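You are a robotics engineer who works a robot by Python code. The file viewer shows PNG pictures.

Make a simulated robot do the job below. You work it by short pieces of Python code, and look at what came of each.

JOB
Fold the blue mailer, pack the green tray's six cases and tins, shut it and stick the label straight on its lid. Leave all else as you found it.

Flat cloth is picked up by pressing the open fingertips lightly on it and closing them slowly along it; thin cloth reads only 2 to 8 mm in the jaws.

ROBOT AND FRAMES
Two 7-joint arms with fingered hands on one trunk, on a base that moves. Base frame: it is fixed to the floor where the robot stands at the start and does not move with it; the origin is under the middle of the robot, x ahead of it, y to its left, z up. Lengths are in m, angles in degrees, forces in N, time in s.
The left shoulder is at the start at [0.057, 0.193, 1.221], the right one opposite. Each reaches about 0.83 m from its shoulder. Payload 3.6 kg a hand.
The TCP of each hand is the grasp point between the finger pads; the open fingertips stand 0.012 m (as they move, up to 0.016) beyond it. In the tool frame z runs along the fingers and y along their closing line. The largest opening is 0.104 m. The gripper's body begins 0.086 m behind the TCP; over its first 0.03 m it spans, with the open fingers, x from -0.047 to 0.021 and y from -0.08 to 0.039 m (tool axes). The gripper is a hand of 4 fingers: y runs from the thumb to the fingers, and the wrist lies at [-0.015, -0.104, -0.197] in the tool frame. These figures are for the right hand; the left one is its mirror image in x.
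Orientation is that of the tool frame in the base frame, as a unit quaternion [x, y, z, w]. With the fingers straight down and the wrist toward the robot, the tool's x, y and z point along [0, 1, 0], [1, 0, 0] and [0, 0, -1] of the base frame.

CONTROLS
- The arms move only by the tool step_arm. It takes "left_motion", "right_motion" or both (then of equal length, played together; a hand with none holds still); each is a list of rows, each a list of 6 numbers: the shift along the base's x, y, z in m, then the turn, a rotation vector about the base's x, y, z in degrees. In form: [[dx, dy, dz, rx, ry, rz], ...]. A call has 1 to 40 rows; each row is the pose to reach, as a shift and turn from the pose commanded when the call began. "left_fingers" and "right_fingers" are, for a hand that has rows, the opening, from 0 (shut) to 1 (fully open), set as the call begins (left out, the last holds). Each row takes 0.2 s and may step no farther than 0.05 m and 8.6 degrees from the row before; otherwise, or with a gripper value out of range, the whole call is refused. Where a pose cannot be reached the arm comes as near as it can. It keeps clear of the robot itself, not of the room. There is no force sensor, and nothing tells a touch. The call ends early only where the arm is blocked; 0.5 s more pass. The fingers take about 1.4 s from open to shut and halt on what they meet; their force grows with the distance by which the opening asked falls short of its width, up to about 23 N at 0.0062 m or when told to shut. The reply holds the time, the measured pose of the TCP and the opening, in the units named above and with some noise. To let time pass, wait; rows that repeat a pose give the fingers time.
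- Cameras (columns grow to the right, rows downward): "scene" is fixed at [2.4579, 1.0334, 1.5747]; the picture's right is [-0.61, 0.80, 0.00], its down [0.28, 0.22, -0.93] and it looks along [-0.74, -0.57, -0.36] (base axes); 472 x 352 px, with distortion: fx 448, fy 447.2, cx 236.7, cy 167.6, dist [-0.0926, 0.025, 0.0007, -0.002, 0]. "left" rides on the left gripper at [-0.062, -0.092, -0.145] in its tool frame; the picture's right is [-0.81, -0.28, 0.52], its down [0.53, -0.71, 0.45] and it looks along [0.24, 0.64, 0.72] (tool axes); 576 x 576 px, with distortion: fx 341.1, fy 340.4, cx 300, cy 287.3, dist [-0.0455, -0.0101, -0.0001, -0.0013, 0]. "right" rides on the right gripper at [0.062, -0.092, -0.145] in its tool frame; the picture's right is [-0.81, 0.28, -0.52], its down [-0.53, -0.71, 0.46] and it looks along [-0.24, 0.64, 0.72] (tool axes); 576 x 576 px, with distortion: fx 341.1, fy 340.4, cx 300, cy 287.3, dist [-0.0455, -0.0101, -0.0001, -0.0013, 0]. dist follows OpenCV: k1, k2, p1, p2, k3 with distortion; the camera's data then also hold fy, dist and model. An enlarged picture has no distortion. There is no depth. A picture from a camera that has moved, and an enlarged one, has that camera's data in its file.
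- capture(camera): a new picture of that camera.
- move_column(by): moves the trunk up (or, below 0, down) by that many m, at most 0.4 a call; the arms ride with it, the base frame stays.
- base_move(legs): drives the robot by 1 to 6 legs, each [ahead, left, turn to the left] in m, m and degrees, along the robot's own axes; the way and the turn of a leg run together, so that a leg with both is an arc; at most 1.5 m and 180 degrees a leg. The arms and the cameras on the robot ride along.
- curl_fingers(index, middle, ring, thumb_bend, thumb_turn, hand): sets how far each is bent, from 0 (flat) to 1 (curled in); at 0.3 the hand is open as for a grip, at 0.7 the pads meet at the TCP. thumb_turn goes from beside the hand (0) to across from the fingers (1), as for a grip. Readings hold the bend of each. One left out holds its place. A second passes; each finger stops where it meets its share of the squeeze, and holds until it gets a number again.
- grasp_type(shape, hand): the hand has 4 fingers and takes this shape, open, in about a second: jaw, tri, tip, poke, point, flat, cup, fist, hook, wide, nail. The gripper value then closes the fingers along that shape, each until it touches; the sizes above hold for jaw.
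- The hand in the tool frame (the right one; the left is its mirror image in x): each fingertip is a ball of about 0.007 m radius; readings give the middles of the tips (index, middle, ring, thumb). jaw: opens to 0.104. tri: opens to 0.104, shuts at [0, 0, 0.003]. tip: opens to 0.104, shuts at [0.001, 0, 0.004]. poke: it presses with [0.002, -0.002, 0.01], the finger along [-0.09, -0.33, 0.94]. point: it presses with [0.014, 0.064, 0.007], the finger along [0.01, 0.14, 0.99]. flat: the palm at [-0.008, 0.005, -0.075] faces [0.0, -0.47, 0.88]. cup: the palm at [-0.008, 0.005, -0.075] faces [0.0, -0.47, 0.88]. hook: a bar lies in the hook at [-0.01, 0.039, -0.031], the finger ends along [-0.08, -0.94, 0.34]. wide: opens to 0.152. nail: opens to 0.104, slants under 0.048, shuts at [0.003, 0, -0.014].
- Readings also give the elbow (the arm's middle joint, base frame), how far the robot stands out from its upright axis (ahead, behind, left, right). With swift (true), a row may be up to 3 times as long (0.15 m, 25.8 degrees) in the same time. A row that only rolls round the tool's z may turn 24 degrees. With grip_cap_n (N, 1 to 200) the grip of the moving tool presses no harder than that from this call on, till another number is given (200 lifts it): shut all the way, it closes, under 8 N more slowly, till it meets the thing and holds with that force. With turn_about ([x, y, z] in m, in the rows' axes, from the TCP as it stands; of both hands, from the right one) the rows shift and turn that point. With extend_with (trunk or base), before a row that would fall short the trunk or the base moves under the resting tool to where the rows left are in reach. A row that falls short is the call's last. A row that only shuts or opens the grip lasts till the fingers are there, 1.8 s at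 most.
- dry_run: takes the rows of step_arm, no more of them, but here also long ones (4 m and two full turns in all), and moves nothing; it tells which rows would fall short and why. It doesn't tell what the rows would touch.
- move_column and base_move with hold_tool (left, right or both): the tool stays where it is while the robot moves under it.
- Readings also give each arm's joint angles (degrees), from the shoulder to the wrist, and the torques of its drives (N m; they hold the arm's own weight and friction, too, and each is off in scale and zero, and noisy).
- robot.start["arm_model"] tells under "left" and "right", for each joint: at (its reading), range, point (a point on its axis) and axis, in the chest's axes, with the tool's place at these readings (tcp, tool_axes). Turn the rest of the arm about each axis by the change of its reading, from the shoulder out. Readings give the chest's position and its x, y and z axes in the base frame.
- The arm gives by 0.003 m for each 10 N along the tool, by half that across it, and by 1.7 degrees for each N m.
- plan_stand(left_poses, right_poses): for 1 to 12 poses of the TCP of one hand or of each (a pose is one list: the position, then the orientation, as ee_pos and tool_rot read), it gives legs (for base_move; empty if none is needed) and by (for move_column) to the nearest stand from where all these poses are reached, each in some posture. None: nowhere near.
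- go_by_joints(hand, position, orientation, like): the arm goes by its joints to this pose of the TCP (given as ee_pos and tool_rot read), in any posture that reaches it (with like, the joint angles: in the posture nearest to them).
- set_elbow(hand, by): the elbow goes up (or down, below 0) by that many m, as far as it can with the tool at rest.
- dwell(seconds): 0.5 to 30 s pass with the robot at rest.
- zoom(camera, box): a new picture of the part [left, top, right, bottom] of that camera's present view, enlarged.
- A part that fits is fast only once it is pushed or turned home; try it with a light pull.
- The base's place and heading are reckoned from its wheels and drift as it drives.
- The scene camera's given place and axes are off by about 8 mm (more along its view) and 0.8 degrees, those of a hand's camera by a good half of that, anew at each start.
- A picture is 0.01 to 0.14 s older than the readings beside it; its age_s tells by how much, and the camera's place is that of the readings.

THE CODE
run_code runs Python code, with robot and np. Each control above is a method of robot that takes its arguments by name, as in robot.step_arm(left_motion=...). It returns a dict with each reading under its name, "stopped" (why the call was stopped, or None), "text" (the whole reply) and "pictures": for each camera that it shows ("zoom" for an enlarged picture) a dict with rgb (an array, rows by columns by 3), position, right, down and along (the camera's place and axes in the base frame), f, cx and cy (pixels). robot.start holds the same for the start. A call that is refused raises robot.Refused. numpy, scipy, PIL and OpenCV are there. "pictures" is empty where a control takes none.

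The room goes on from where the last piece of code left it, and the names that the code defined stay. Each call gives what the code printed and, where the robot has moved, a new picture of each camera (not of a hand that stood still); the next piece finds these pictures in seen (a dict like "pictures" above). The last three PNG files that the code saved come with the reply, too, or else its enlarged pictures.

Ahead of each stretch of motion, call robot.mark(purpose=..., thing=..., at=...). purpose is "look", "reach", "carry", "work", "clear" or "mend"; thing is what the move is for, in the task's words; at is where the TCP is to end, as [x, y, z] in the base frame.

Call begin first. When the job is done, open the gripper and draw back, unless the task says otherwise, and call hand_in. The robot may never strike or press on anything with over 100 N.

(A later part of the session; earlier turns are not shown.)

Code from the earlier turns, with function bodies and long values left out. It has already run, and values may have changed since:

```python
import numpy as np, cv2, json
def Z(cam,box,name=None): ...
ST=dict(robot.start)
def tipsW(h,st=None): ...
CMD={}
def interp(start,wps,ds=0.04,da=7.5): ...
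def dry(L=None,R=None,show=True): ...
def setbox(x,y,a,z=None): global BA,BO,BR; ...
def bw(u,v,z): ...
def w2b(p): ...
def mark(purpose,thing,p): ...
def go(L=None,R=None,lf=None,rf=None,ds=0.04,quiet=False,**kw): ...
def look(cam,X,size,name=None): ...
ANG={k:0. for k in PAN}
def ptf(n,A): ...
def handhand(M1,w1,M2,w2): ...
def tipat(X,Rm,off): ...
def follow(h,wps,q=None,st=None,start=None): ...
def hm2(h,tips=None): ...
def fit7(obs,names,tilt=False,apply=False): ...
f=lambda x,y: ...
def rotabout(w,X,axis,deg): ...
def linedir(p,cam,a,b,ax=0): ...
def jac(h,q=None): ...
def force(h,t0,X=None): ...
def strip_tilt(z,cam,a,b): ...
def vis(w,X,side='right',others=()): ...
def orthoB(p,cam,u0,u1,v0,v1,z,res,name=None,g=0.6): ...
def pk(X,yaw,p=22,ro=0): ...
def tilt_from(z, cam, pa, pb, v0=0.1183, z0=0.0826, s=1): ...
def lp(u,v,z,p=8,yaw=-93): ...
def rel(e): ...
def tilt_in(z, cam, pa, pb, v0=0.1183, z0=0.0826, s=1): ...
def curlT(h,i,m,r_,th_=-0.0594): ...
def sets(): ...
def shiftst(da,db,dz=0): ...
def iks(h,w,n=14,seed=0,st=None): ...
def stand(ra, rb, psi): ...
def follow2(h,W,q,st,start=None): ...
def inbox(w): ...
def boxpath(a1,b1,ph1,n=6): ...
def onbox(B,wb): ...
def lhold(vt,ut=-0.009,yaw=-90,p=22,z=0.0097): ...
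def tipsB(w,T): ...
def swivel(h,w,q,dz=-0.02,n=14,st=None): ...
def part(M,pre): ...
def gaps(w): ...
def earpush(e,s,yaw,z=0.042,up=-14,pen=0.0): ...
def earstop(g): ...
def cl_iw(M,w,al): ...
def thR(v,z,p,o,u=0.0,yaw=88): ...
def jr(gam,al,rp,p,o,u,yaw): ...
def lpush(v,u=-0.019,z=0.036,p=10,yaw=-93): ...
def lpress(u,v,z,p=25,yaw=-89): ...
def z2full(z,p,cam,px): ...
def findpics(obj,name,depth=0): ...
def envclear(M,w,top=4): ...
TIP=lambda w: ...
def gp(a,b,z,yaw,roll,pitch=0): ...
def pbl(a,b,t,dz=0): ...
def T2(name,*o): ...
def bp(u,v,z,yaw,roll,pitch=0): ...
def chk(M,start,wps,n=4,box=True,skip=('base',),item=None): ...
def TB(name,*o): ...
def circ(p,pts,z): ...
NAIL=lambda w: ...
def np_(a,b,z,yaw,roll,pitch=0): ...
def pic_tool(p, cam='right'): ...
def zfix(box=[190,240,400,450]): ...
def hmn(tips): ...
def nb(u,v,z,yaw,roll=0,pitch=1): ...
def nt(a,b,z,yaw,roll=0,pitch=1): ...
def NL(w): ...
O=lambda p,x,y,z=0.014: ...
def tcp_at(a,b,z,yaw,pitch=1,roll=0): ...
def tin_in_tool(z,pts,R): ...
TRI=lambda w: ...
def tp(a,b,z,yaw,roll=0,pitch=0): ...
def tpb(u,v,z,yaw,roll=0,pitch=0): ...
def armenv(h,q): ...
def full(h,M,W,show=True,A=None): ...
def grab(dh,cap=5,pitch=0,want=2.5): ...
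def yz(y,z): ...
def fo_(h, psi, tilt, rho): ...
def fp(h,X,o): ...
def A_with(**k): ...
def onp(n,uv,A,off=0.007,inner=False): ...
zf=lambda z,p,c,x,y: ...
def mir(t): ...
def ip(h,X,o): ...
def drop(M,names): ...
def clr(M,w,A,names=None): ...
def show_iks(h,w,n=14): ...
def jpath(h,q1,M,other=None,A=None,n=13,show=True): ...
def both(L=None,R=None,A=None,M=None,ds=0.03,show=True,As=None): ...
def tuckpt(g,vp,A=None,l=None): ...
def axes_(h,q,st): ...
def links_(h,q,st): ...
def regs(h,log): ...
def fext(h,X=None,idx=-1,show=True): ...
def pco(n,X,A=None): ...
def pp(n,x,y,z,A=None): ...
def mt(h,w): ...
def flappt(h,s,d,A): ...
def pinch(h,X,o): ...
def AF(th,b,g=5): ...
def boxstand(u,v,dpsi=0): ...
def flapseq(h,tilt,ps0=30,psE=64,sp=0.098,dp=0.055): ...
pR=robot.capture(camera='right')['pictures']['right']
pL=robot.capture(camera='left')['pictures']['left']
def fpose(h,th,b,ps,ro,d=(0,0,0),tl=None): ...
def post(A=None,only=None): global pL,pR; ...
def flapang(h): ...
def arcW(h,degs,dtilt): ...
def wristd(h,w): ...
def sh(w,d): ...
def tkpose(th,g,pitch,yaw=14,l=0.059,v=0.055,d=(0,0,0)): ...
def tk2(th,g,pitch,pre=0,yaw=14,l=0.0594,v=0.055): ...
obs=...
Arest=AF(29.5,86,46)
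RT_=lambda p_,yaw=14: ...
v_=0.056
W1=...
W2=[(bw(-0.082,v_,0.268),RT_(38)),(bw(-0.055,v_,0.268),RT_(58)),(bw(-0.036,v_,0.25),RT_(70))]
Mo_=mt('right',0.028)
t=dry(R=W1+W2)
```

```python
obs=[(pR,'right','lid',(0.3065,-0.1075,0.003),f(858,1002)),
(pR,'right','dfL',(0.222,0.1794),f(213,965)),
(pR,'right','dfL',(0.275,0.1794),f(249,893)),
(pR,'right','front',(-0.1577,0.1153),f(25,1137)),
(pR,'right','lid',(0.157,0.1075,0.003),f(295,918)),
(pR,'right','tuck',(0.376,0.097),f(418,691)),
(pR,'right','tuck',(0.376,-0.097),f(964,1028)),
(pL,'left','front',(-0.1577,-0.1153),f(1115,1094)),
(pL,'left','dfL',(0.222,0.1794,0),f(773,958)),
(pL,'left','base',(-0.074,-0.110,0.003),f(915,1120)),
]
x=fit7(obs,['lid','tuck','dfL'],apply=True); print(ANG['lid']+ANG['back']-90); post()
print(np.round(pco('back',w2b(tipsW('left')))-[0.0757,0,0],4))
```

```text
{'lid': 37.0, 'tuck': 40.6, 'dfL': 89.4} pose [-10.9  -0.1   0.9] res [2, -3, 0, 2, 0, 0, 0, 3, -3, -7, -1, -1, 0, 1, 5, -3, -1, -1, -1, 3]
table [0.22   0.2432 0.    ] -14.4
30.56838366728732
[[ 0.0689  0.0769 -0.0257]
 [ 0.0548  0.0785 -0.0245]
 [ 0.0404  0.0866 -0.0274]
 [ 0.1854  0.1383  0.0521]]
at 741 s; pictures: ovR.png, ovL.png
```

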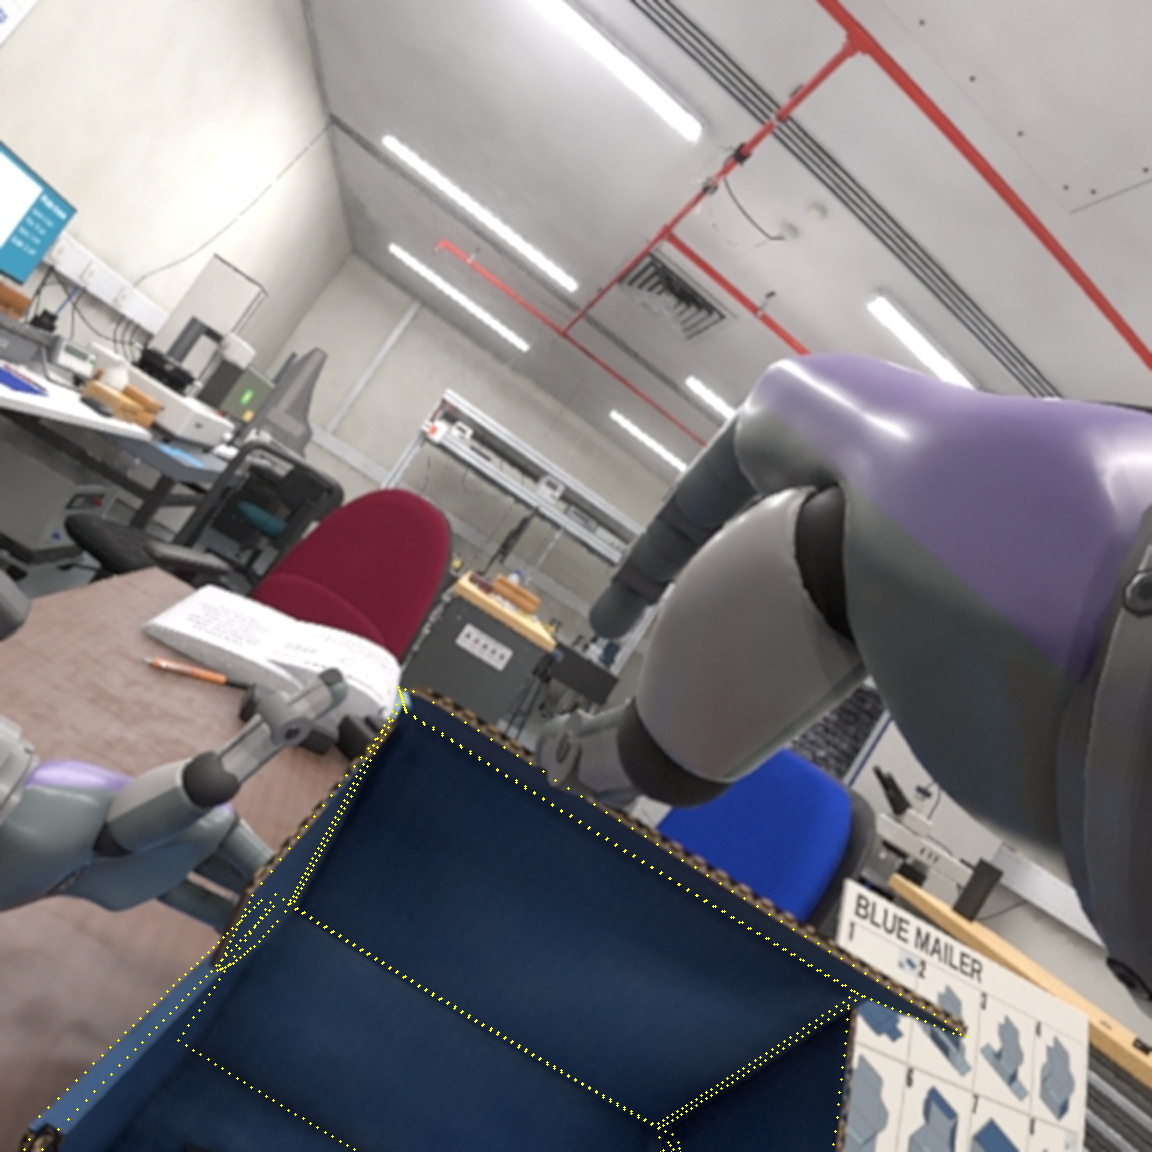

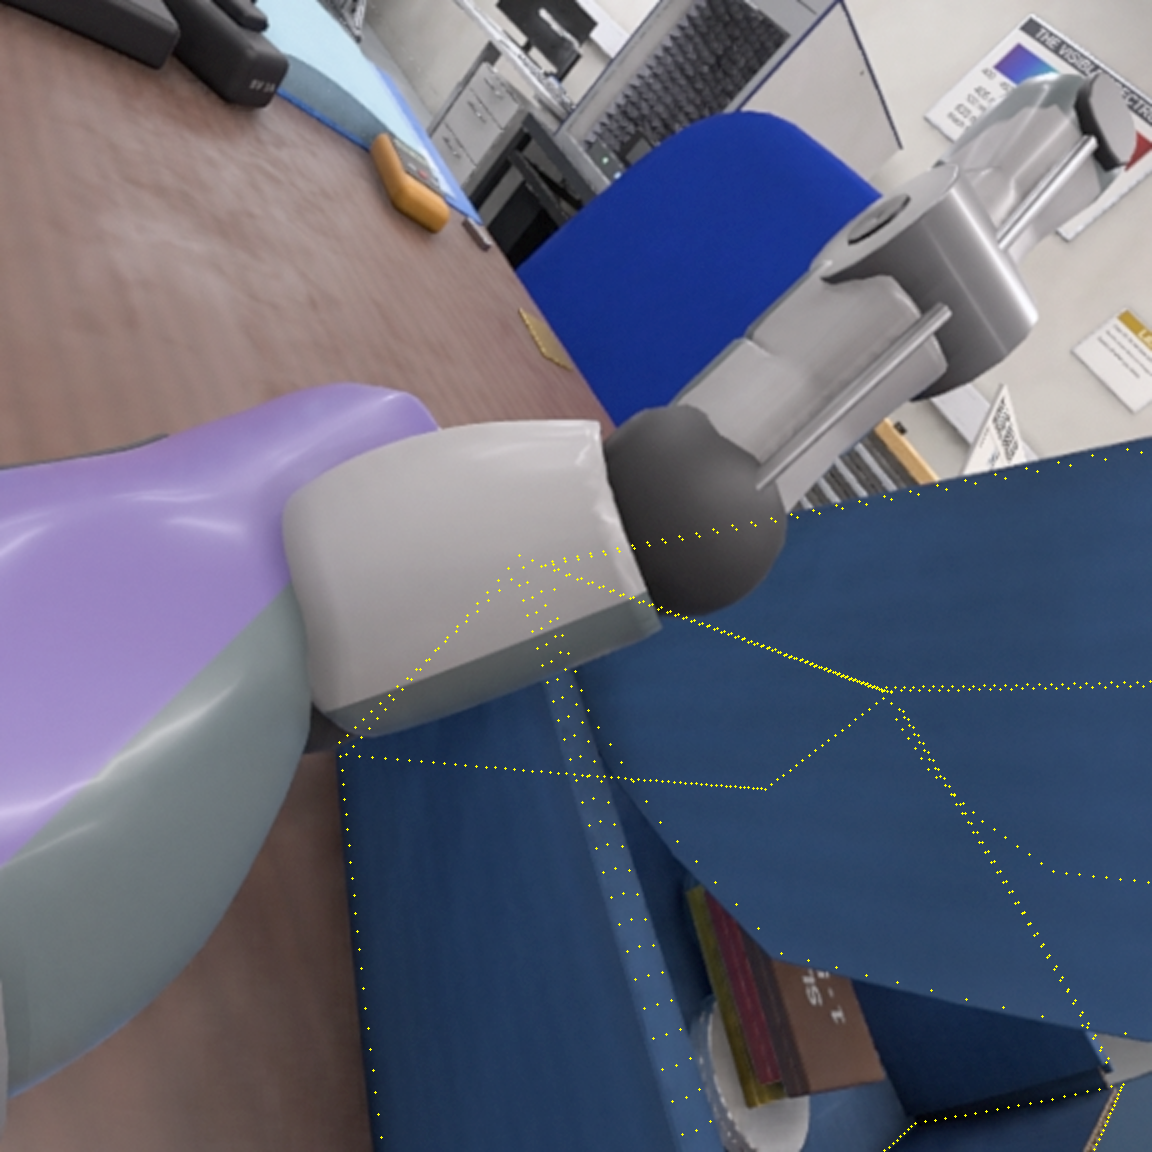

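```python
TH2=ANG['lid']+ANG['back']-90; PCc=np.array([0.0008,-0.002,0.003])
def tk3(th,g,pitch,l=0.042,v=0.058,d=(0,0,0),gap=0,yaw=12):
    A=AF(th,88,g); Rm=fo_('right',90-yaw,pitch,90); n=BR@ptf('tuck',A)[0][:,2]
    off=0.0062+abs(n@Rm[:,1])*0.0062+gap
    return tipat(bw(*(pp('tuck',0.3065+l,v,-off,A)+np.array(d))),Rm,PCc)
Mc_=hm2('right',np.array([[0.001,0.004,0.003],[-0.0096,-0.002,-0.0575],[-0.0255,-0.004,-0.065],[0,-0.008,0.003]])); Mc2=drop(Mc_,('indexT','index7','thumbT','thumb6'))
w0=tk3(TH2,41,74,gap=0.002)
WR=[(bw(-0.062,0.057,0.272),fo_('right',78,55,90)),sh(w0,(-0.002,0,0.022)),(w0[0],w0[1],0.008)]
WL=[sh(CMD['left'],(-0.0155,0.001,0))]
print([clr(Mo_,w,ANG) for w in WR[:2]],clr(Mc_,w0,ANG),clr(drop(hm2('left'),[f_+k for f_ in('index','middle','ring') for k in('T','7')]),WL[0],ANG))
sq=[(36,52,70),(42,64,65),(47,76,60),(51,88,55),(54,97,52),(58,101,50),(63,100,50),(68,97,52),(73,94,55)]
WP=[tk3(*s_,l=0.042-0.005*i/8) for i,s_ in enumerate(sq)]
for s_,w,(q,e_,a) in zip(sq,WP,follow('right',WR+WP)[3:]): print(s_,np.round(w2b(w[0]),3),clr(Mc2,w,AF(s_[0],88,s_[1])),clr(Mc_,w,ANG,['front']),handhand(hm2('left'),WL[0],Mc_,w)[0],np.round(q).astype(int).tolist(),np.round(pp('tuck',0.383,0,0.0,AF(s_[0],88,s_[1])),3))
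t=dry(R=WR+WP)
if t.startswith('every'):
    mark('reach','tuck flap of the blue mailer',w0[0]); r=go(L=WL,R=WR,rf=0.0)
    fext('right',np.array(ST['right_ee_pos'])); fext('left'); print(np.round(pco('tuck',w2b(tipsW('right'))[[0,3]])-[0.3065,0,0],4)); post()
```

```text
[(17.7, 'tuck', 'thumbT'), (13.3, 'tuck', 'thumbT')] (0.9, 'tuck', 'thumb6') (6.9, 'back', 'index4')
Traceback (most recent call last):
  File "code458", line 13, in <module>
    for s_,w,(q,e_,a) in zip(sq,WP,follow('right',WR+WP)[3:]): print(s_,np.round(w2b(w[0]),3),clr(Mc2,w,AF(s_[0],88,s_[1])),clr(Mc_,w,ANG,['front']),handhand(hm2('left'),WL[0],Mc_,w)[0],np.round(q).astype(int).tolist(),np.round(pp('tuck',0.383,0,0.0,AF(s_[0],88,s_[1])),3))
                                   ~~~~~~^^^^^^^^^^^^^^^
  File "code85", line 5, in follow
    for p in interp(cur,[w],0.03,7): q,e,an=ik(h,p[0],p[1],q,st)
             ~~~~~~^^^^^^^^^^^^^^^^
  File "code20", line 8, in interp
    out=[]; p0,R0_=start
            ^^^^^^
ValueError: too many values to unpack (expected 2)
at 741 s; pictures: none, as the robot has not moved
```

```python
for s_,w,(q,e_,a) in zip(sq,WP,follow('right',[w[:2] for w in WR]+WP)[3:]): print(s_,np.round(w2b(w[0]),3),clr(Mc2,w,AF(s_[0],88,s_[1])),clr(Mc_,w,ANG,['front']),handhand(hm2('left'),WL[0],Mc_,w)[0],np.round(q).astype(int).tolist(),np.round(pp('tuck',0.383,0,0.0,AF(s_[0],88,s_[1])),3))
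t=dry(R=WR+WP)
if t.startswith('every'):
    mark('reach','tuck flap of the blue mailer',w0[0]); r=go(L=WL,R=WR,rf=0.0)
    fext('right',np.array(ST['right_ee_pos'])); fext('left'); print(np.round(pco('tuck',w2b(tipsW('right'))[[0,3]])-[0.3065,0,0],4)); post()
```

```text
(36, 52, 70) [-0.044  0.057  0.218] (9.7, 'tuck', 'thumb5') (126.3, 'front', 'thumbT') 92 [104, 26, -60, 122, 29, -94, 61] [-0.08   0.     0.207]
(42, 64, 65) [-0.057  0.057  0.194] (14.5, 'tuck', 'thumb5') (99.3, 'front', 'thumbT') 94 [99, 29, -64, 128, 19, -92, 65] [-0.089  0.     0.174]
(47, 76, 60) [-0.063  0.057  0.172] (10.1, 'tuck', 'index6') (76.4, 'front', 'thumb6') 97 [95, 31, -68, 131, 9, -89, 68] [-0.09   0.     0.144]
(51, 88, 55) [-0.065  0.057  0.156] (6.5, 'tuck', 'index6') (58.2, 'front', 'thumb6') 99 [91, 32, -72, 132, -2, -85, 70] [-0.083  0.     0.12 ]
(54, 97, 52) [-0.064  0.057  0.144] (3.2, 'tuck', 'index6') (45.6, 'front', 'thumb6') 100 [88, 33, -74, 131, -9, -83, 72] [-0.075  0.     0.104]
(58, 101, 50) [-0.066  0.057  0.133] (1.0, 'tuck', 'index6') (33.5, 'front', 'thumb6') 103 [86, 34, -76, 131, -14, -81, 74] [-0.071  0.     0.091]
(63, 100, 50) [-0.07   0.057  0.12 ] (-0.5, 'tuck', 'index6') (21.7, 'front', 'thumb6') 107 [85, 34, -77, 130, -16, -81, 75] [-0.072  0.     0.077]
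(68, 97, 52) [-0.075  0.057  0.108] (-2.0, 'tuck', 'index6') (11.2, 'front', 'thumbT') 109 [84, 34, -78, 130, -15, -81, 75] [-0.075  0.     0.065]
(73, 94, 55) [-0.078  0.057  0.096] (-3.9, 'tuck', 'index6') (-1.1, 'front', 'thumbT') 109 [84, 34, -78, 130, -13, -81, 75] [-0.077  0.     0.052]
every row is in reach
left t 743.0 box [0.0341 0.0864 0.068 ] err mm [-0.6 -1.6 -0. ] deg [-0.   0.1 -0.2] open 0.1351 bend [0.27, 0.3, 0.3, 0.37, 0.08]
   q [104.8, 39.7, -101.1, 75.2, 25.9, 21.4, 132.4] tau [14.24, 1.56, 6.86, 0.06, 0.16, 0.66, -0.02]
   tips [[-0.0067, 0.063, 0.0011], [0.0119, 0.0591, 0.0038], [0.028, 0.0605, -0.0006], [-0.1055, -0.0141, -0.082]]
right t 743.0 box [-0.0271  0.0582  0.2399] err mm [-1.4  0.8 -0.3] deg [ 0.2 -0.1  0.1] open 0.0 bend [0.7, 0.97, 0.99, 0.7, 1.0]
   q [108.5, 24.2, -58.2, 114.6, 36.3, -94.8, 57.6] tau [16.08, 0.22, 6.93, 1.3, -0.75, 0.63, -0.01]
   tips [[0.0015, 0.0017, 0.0042], [-0.008, -0.0037, -0.0525], [-0.025, -0.0073, -0.0614], [-0.0011, -0.0059, 0.0028]]
right F (box axes) [-1.1 -0.1  0.9] +- [0.5 0.3 0.3] misfit [ 1.3 -1.3 -0.9  0.3 -0.7 -1.1  1.6]
left F (box axes) [ 0.5 -0.7  0.1] +- [0.5 0.5 0.2] misfit [ 0.3  0.2 -0.9  1.1  1.2 -0.4 -1.8]
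[[ 0.0398  0.0603 -0.0117]
 [ 0.0461  0.0562 -0.0087]]
at 743 s; pictures: scene, right, left, ovR.png, ovL.png
```

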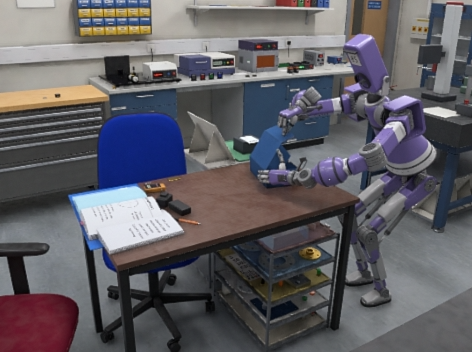

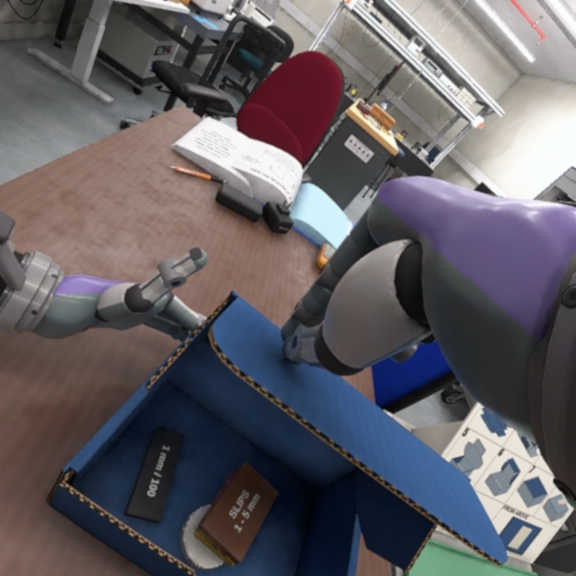

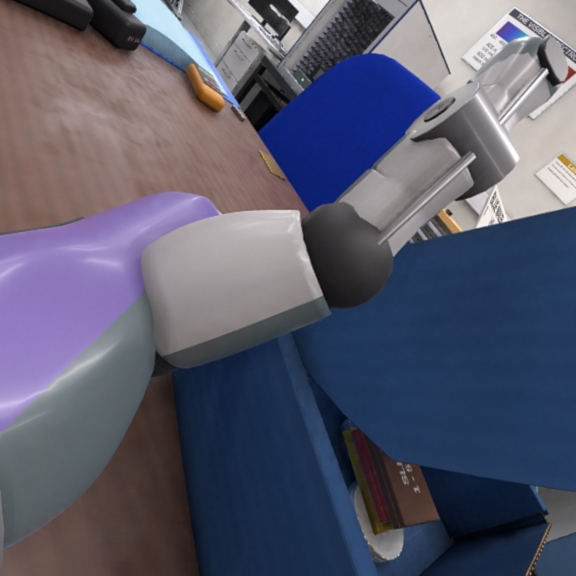

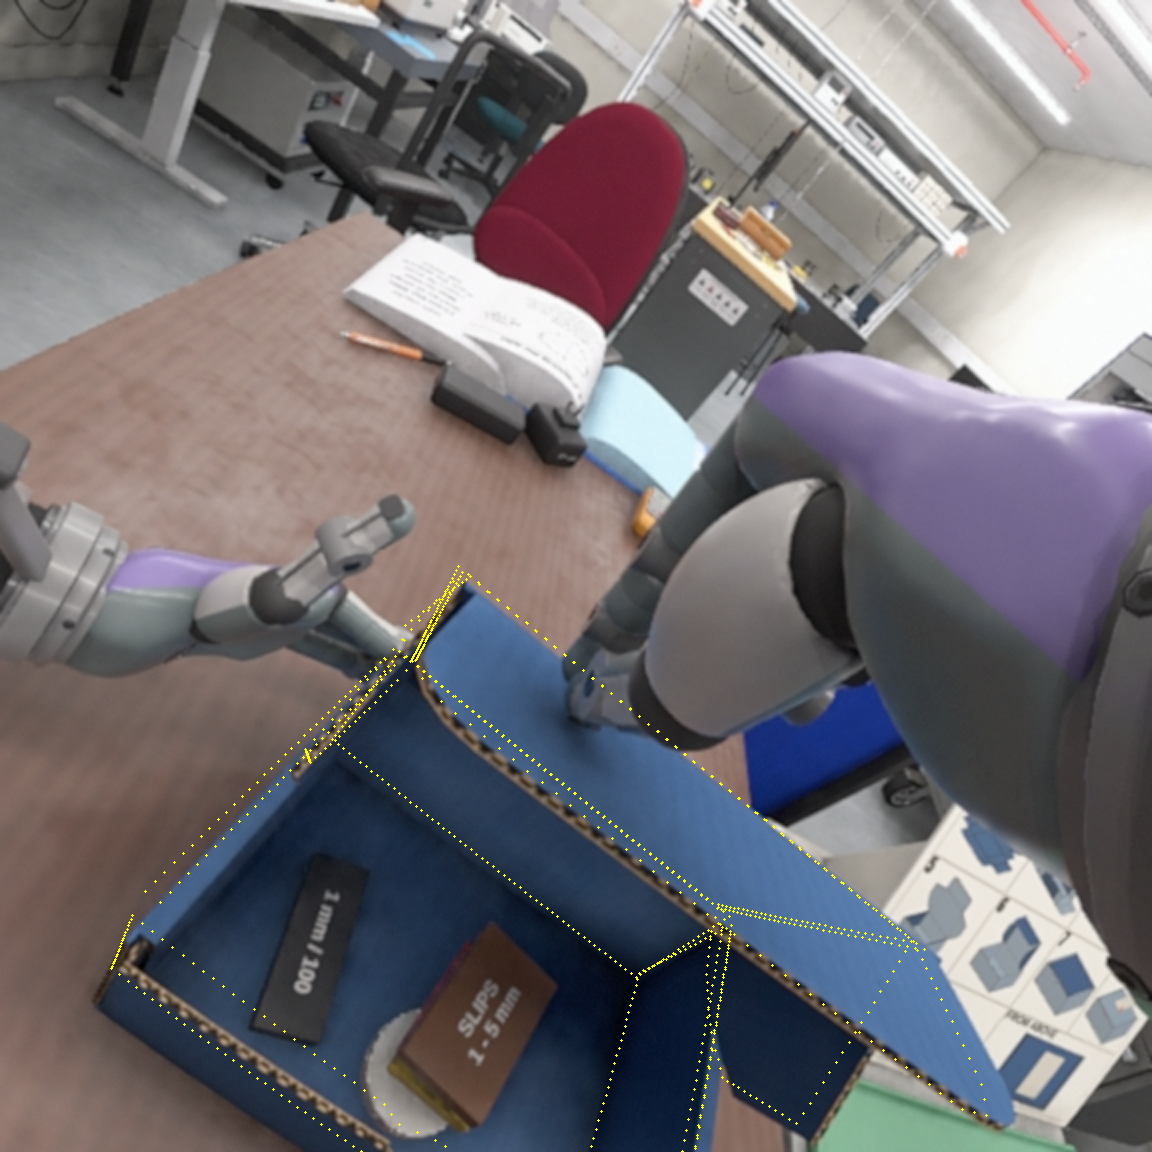

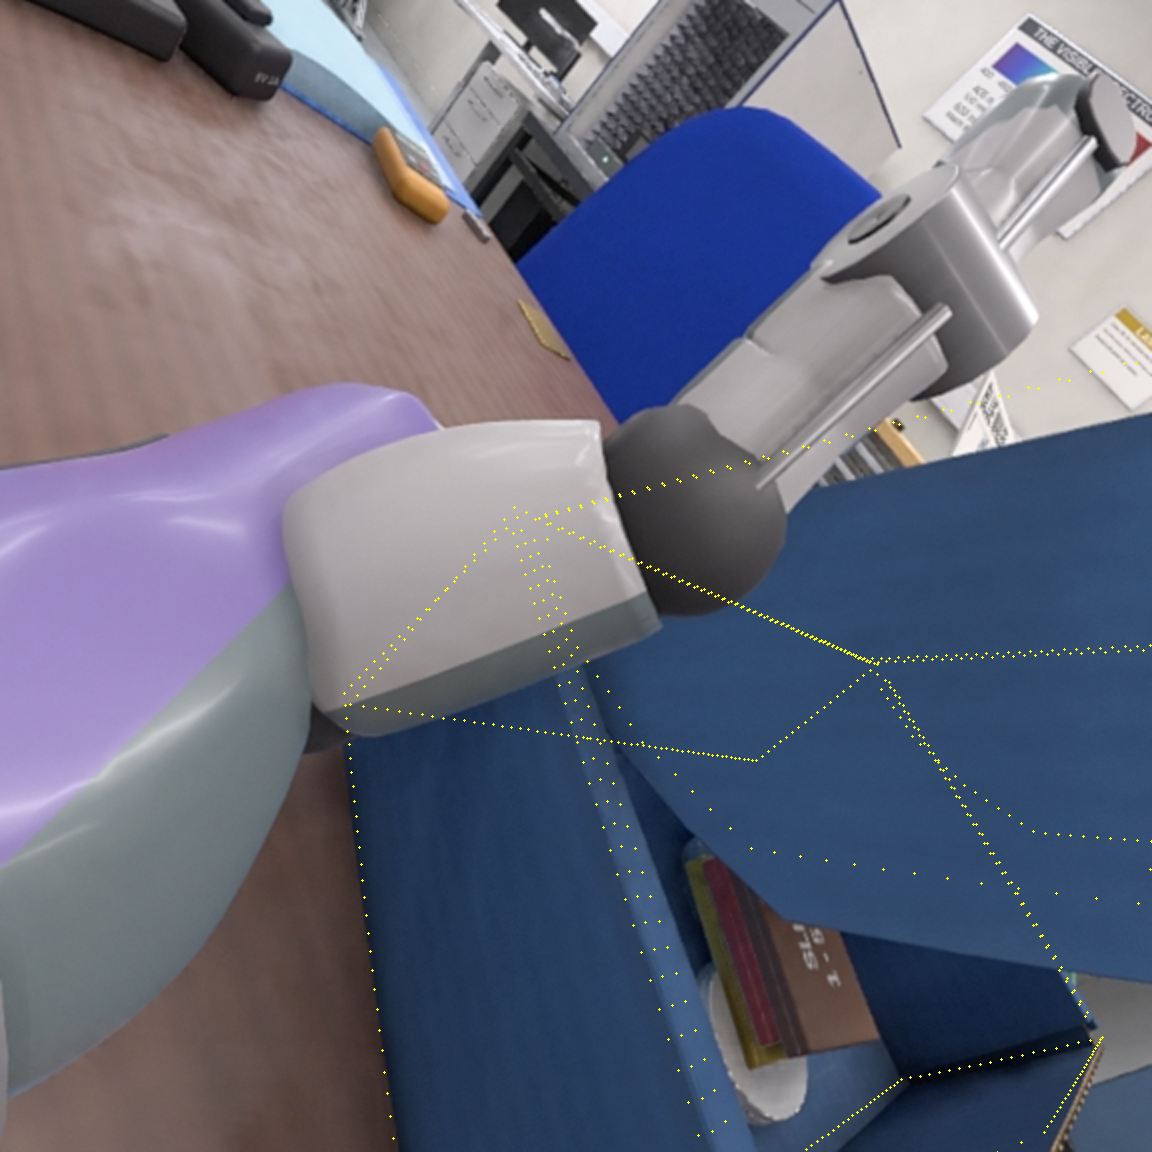

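```python
obs=[(pR,'right','front',(-0.1577,0.1153),f(122,966)),
(pR,'right','base',(-0.078,0.1198,0),f(96,1003)),
(pR,'right','stL',(-0.0735,0.2005,0),f(133,926)),
(pR,'right','lid',(0.3065,0.1075,0.0),f(466,585)),
(pR,'right','tuck',(0.376,0.097),f(420,680)),
(pR,'right','tuck',(0.376,-0.097),f(1005,1125)),
(pR,'right','dfR',(0.222,-0.1794),f(815,1140)),
(pR,'right','dfL',(0.275,0.1794),f(298,772)),
(pR,'right','base',(0.074,-0.110,0.003),f(630,985)),
(pL,'left','front',(-0.1577,-0.1153),f(1101,1042)),
(pL,'left','dfL',(0.222,0.1794,0),f(783,918)),
(pL,'left','base',(-0.074,-0.110,0.003),f(903,1080)),
]
x=fit7(obs,['lid','tuck','dfL','dfR','back','front'],apply=True); print(ANG['lid']+ANG['back']-90); post()
print(np.round(pco('back',w2b(tipsW('left')))-[0.0757,0,0],4),np.round(pco('tuck',w2b(tipsW('right'))[[0,3]])-[0.3065,0,0],4))
look('scene',bw(0.05,0.08,0.08),60,'sc.png')
```

```text
{'lid': 34.9, 'tuck': 39.9, 'dfL': 86.9, 'dfR': 52.8, 'back': 85.0, 'front': 84.0} pose [-5.7 -5.1  1.9] res [0, -2, -3, 0, 4, 0, -1, -2, 0, 2, 5, 0, -1, -18, -4, 0, 2, -4, 5, 1, 1, -2, 2, 1]
table [0.2132 0.2397 0.    ] -12.4
29.918990344785243
[[ 0.0717  0.0804 -0.0222]
 [ 0.0529  0.0828 -0.0191]
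 [ 0.0385  0.0908 -0.0219]
 [ 0.1856  0.1447  0.0522]] [[ 0.0317  0.066  -0.0127]
 [ 0.0382  0.0621 -0.0095]]
at 743 s; pictures: ovR.png, ovL.png, sc.png
```

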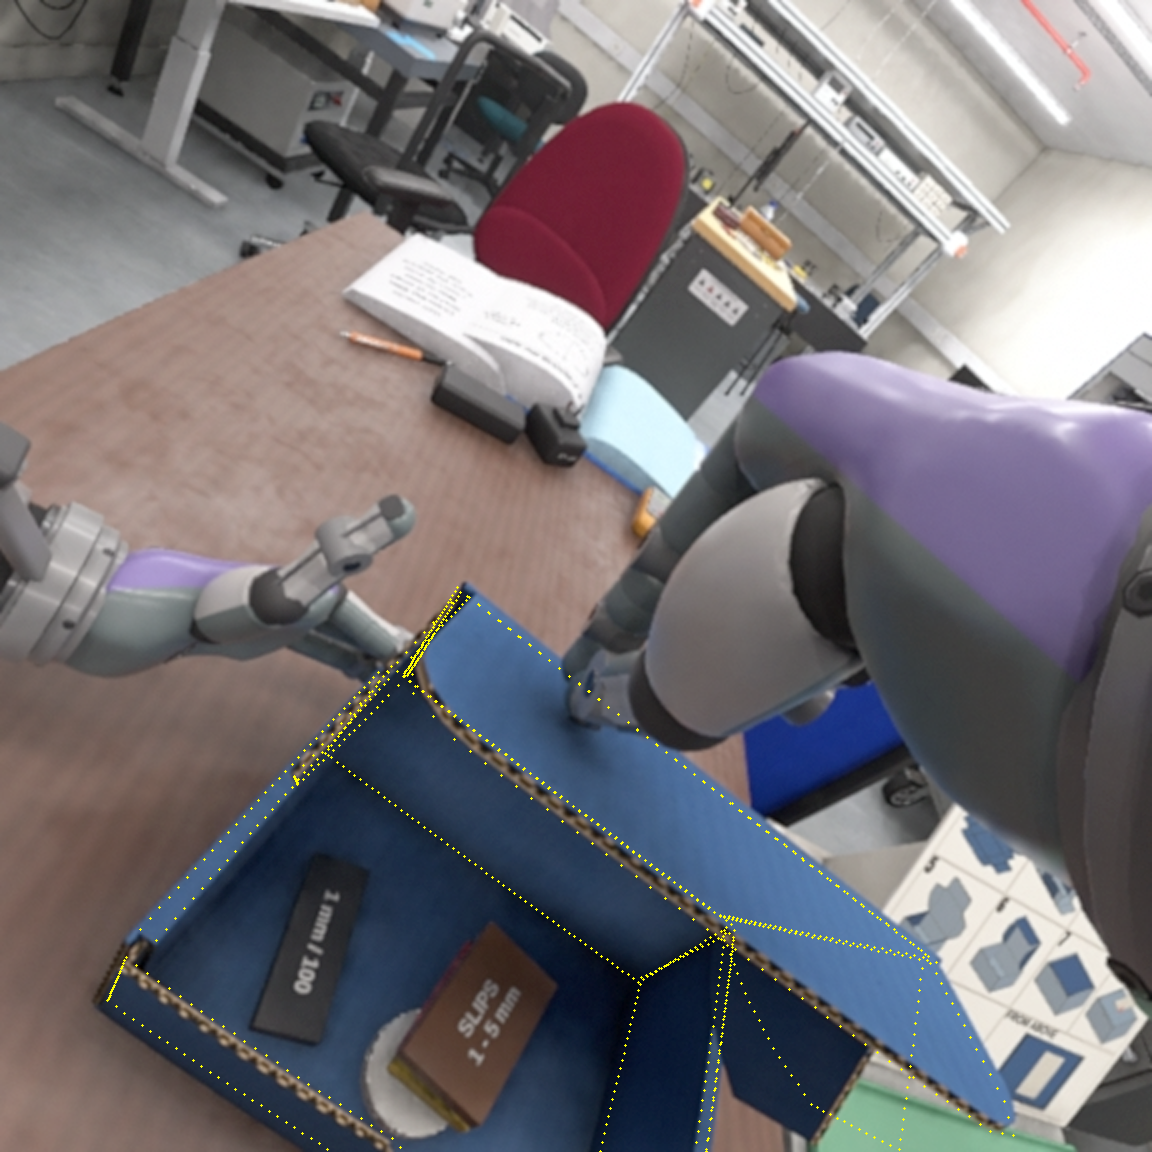

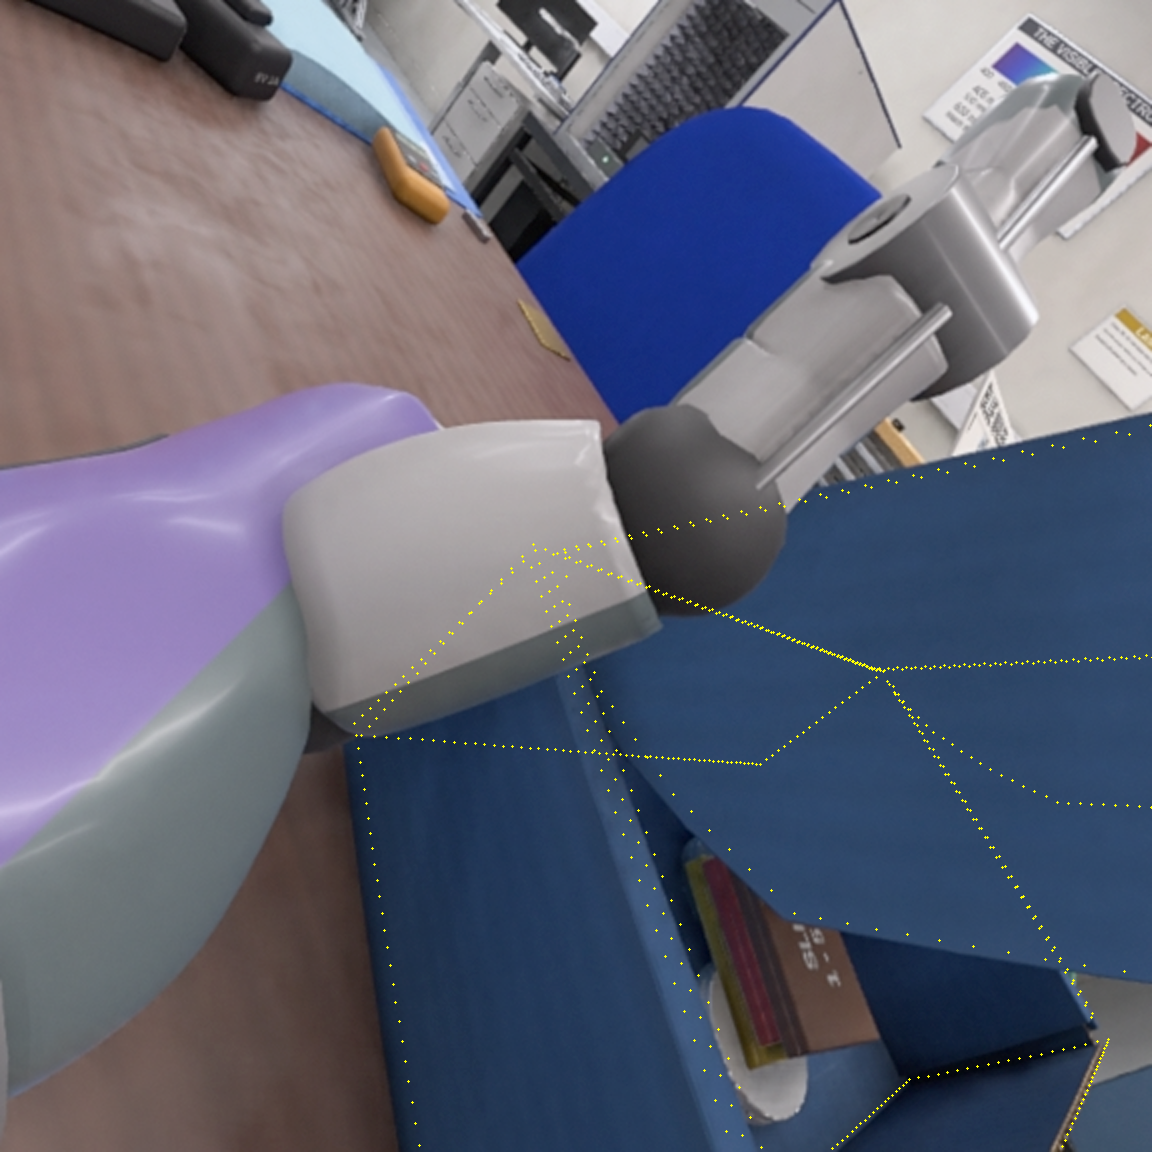

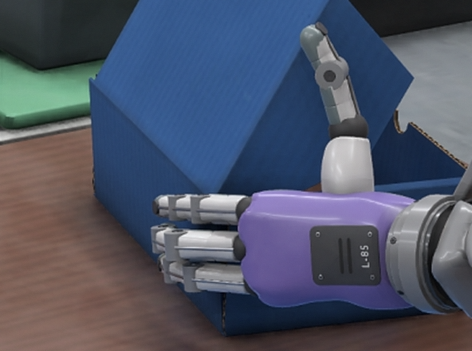

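```python
obs[6]=(pR,'right','dfR',(0.275,-0.1794),f(815,1140)); obs.append((pR,'right','dfR',(0.222,-0.1794),f(736,1095))); ANG['dfR']=86
x=fit7(obs,['lid','tuck','dfL','dfR','back','front'],apply=True); TH2=ANG['lid']+ANG['back']-90; G2=ANG['tuck']; print(TH2)
print(np.round(pco('tuck',w2b(tipsW('right'))[[0,3]])-[0.3065,0,0],4))
vP=0.085
WA=[tk3(TH2,G2,74,l=0.041,v=0.076,gap=0.004),tk3(TH2,G2,74,l=0.044,v=vP,gap=0.002),tk3(TH2+1.5,G2+3,73,l=0.044,v=vP)]
sq=[(36,52,69,0.0005),(42,64,63,0.001),(47,76,57,0.003),(51,88,51,0.005)]
WP=[tk3(th,g,p_,l=0.0435-0.001*i,v=vP,d=(d_,0,-d_*0.5)) for i,(th,g,p_,d_) in enumerate(sq)]
print([handhand(hm2('left'),CMD['left'],Mc_,w) for w in WA+WP])
t=dry(R=WA+WP)
if t.startswith('every'):
    mark('work','tuck flap of the blue mailer',WP[-1][0]); r=go(R=WA+WP,ds=0.02)
    fext('right',np.array(ST['right_ee_pos'])); fext('left'); ANG.update(AF(51,88,88)); print(np.round(pco('tuck',w2b(tipsW('right'))[[0,3]])-[0.3065,0,0],4)); post()
```

```text
{'lid': 35.3, 'tuck': 40.1, 'dfL': 87.3, 'dfR': 85.6, 'back': 84.7, 'front': 84.0} pose [0.1 0.2 0.1] res [0, -2, -3, 1, 4, 0, -2, -2, -1, 3, 4, -1, 0, 0, -3, 1, 1, -4, 5, 0, 1, -3, 2, 1, 0, -1]
table [0.2134 0.2399 0.    ] -12.3
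29.990231316568867
[[ 0.032   0.0658 -0.0129]
 [ 0.0384  0.0619 -0.0097]]
[(88, 'thumbT', 'index7'), (84, 'thumbT', 'index7'), (84, 'thumbT', 'index7'), (86, 'thumbT', 'index6'), (90, 'thumbT', 'index6'), (91, 'thumb6', 'index6'), (92, 'thumb6', 'index6')]
every row is in reach
right t 745.9 box [-0.0622  0.0858  0.1556] err mm [-1.   1.6  2.8] deg [ 0.1 -0.2  0.4] open 0.0 bend [0.76, 0.99, 1.0, 0.75, 1.0]
   q [91.2, 30.8, -76.4, 131.8, -8.4, -83.9, 73.0] tau [12.14, 1.39, 5.34, 0.49, -0.9, 0.17, 0.03]
   tips [[0.005, -0.0128, -0.0034], [-0.0089, -0.0024, -0.0568], [-0.0254, -0.0054, -0.0627], [-0.0055, 0.0067, -0.0034]]
right F (box axes) [ 6.3  1.5 -4.3] +- [0.7 0.4 0.3] misfit [ 0.7 -2.3  1.6 -0.4  1.5 -0.5 -1.2]
left F (box axes) [-2.7 -1.5  0.1] +- [0.5 0.5 0.2] misfit [-1.3  0.1 -0.1  1.1  2.3 -0.1 -1.3]
[[ 0.0475  0.0881 -0.013 ]
 [ 0.0271  0.081  -0.0082]]
at 746 s; pictures: scene, right, ovR.png, ovL.png
```

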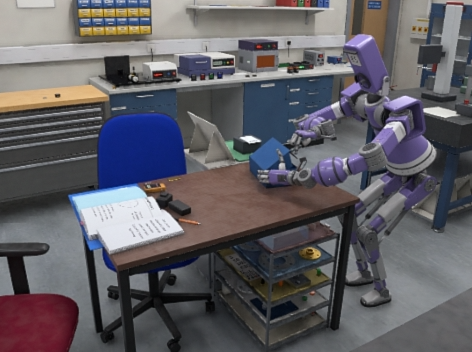

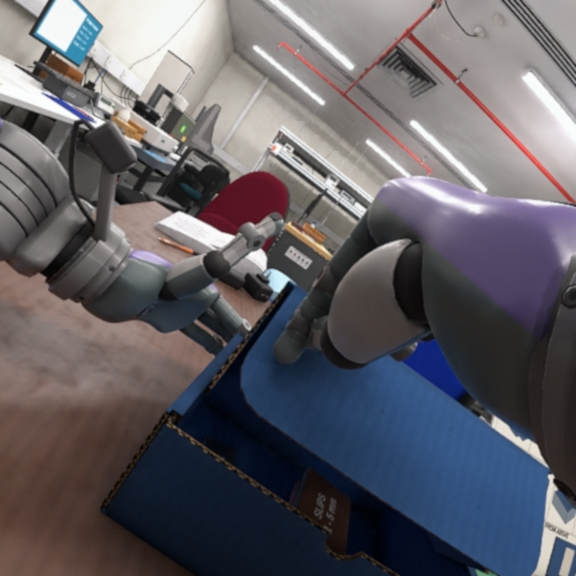

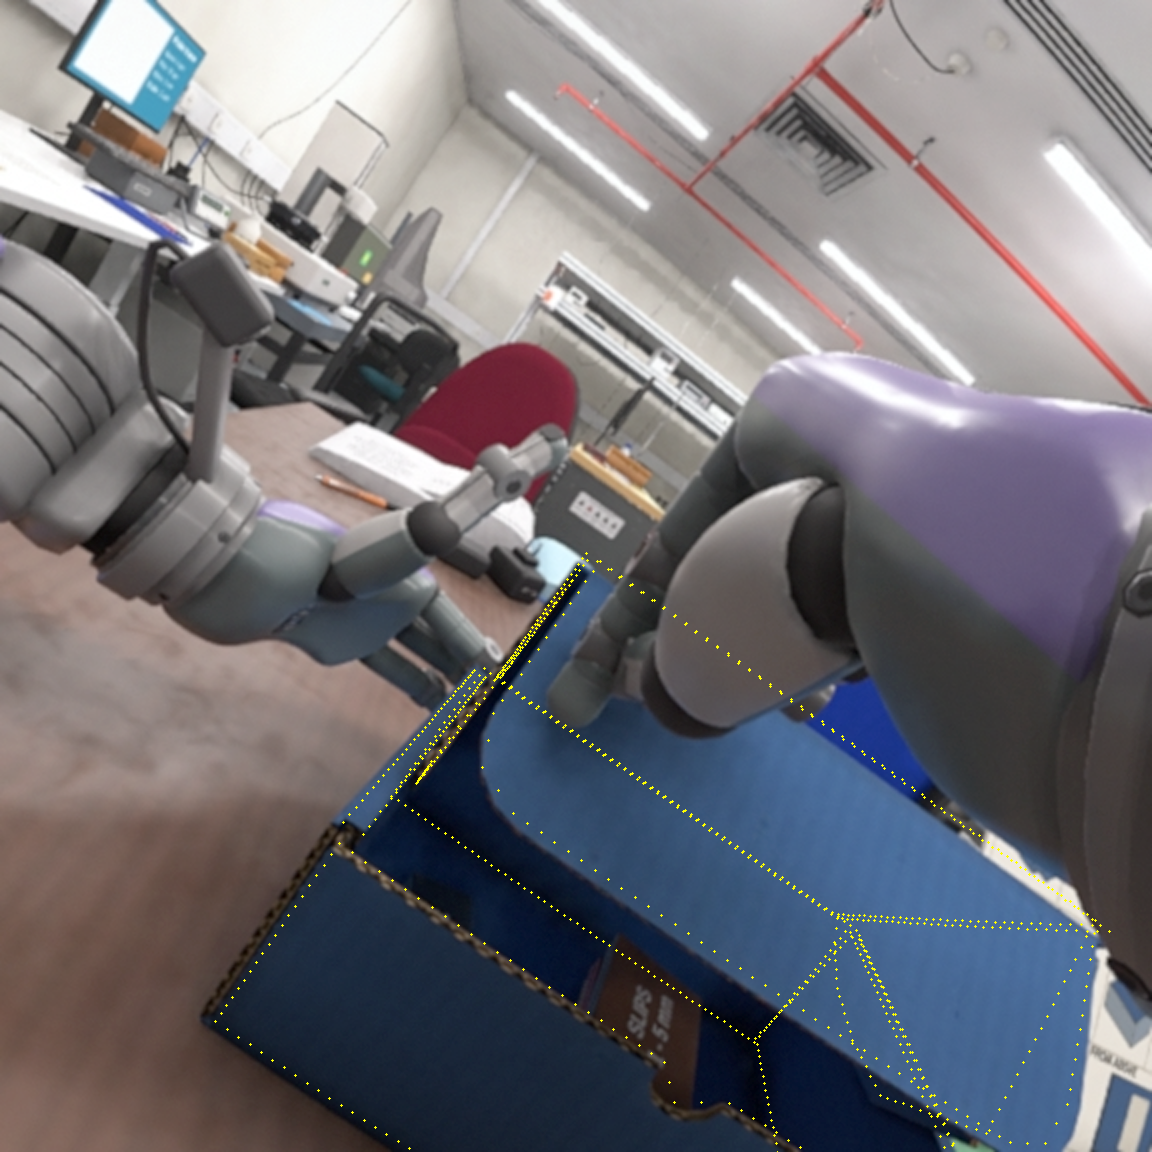

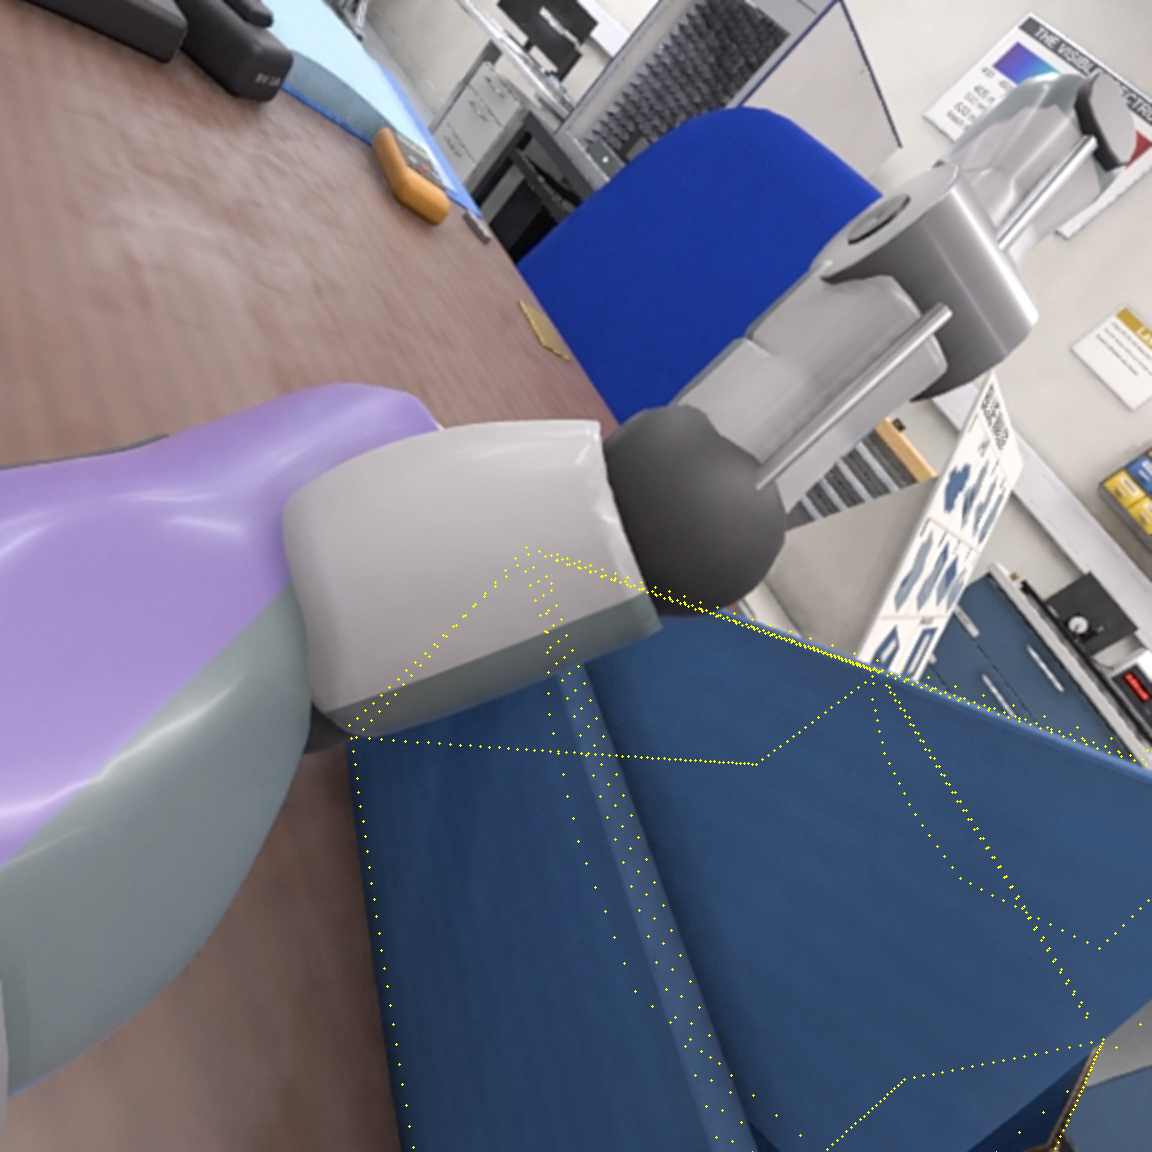

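```python
obs=[(pR,'right','front',(-0.1577,0.1153),f(338,842)),
(pR,'right','base',(-0.078,0.1198,0),f(202,1020)),
(pR,'right','stL',(-0.0735,0.2005,0),f(333,822)),
(pR,'right','lid',(0.3065,0.1075,0.0),f(583,562)),
(pR,'right','lid',(0.3065,-0.1075,0.0),f(1108,950)),
(pR,'right','tuck',(0.377,0.096,0),f(489,797)),
(pR,'right','front',(-0.1577,0.011),f(662,1066)),
(pR,'right','dfR',(0.275,-0.1794),f(945,1140)),
(pL,'left','front',(-0.1577,-0.1153),f(1102,1043)),
]
x=fit7(obs,['lid','tuck','back'],apply=True); TH2=ANG['lid']+ANG['back']-90; G2=ANG['tuck']; print(TH2,G2)
print('tip',np.round(pp('tuck',0.383,0,0.0),4),'wall top inner',np.round(pp('front',-0.1577,0,0.003),4),'hinge',np.round(pp('lid',0.157,0,0.0015),4))
print(np.round(pco('tuck',w2b(tipsW('right'))[[0,3]])-[0.3065,0,0],4)); post(); look('scene',bw(-0.02,0.08,0.12),60,'sc.png')
```

```text
{'lid': 60.9, 'tuck': 80.0, 'back': 83.4} pose [ 1.  -0.8 -0.1] res [1, 2, -2, 2, 10, -5, -2, 3, -3, -3, -5, -6, 2, -1, 13, 4, 1, -1]
table [0.2142 0.2389 0.    ] -12.5
54.33596331810651 80.01689478137367
tip [-0.0922  0.      0.117 ] wall top inner [-0.0828  0.      0.0832] hinge [0.085  0.     0.0823]
[[ 0.042   0.0886 -0.0126]
 [ 0.0212  0.0816 -0.0095]]
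at 746 s; pictures: ovR.png, ovL.png, sc.png
```

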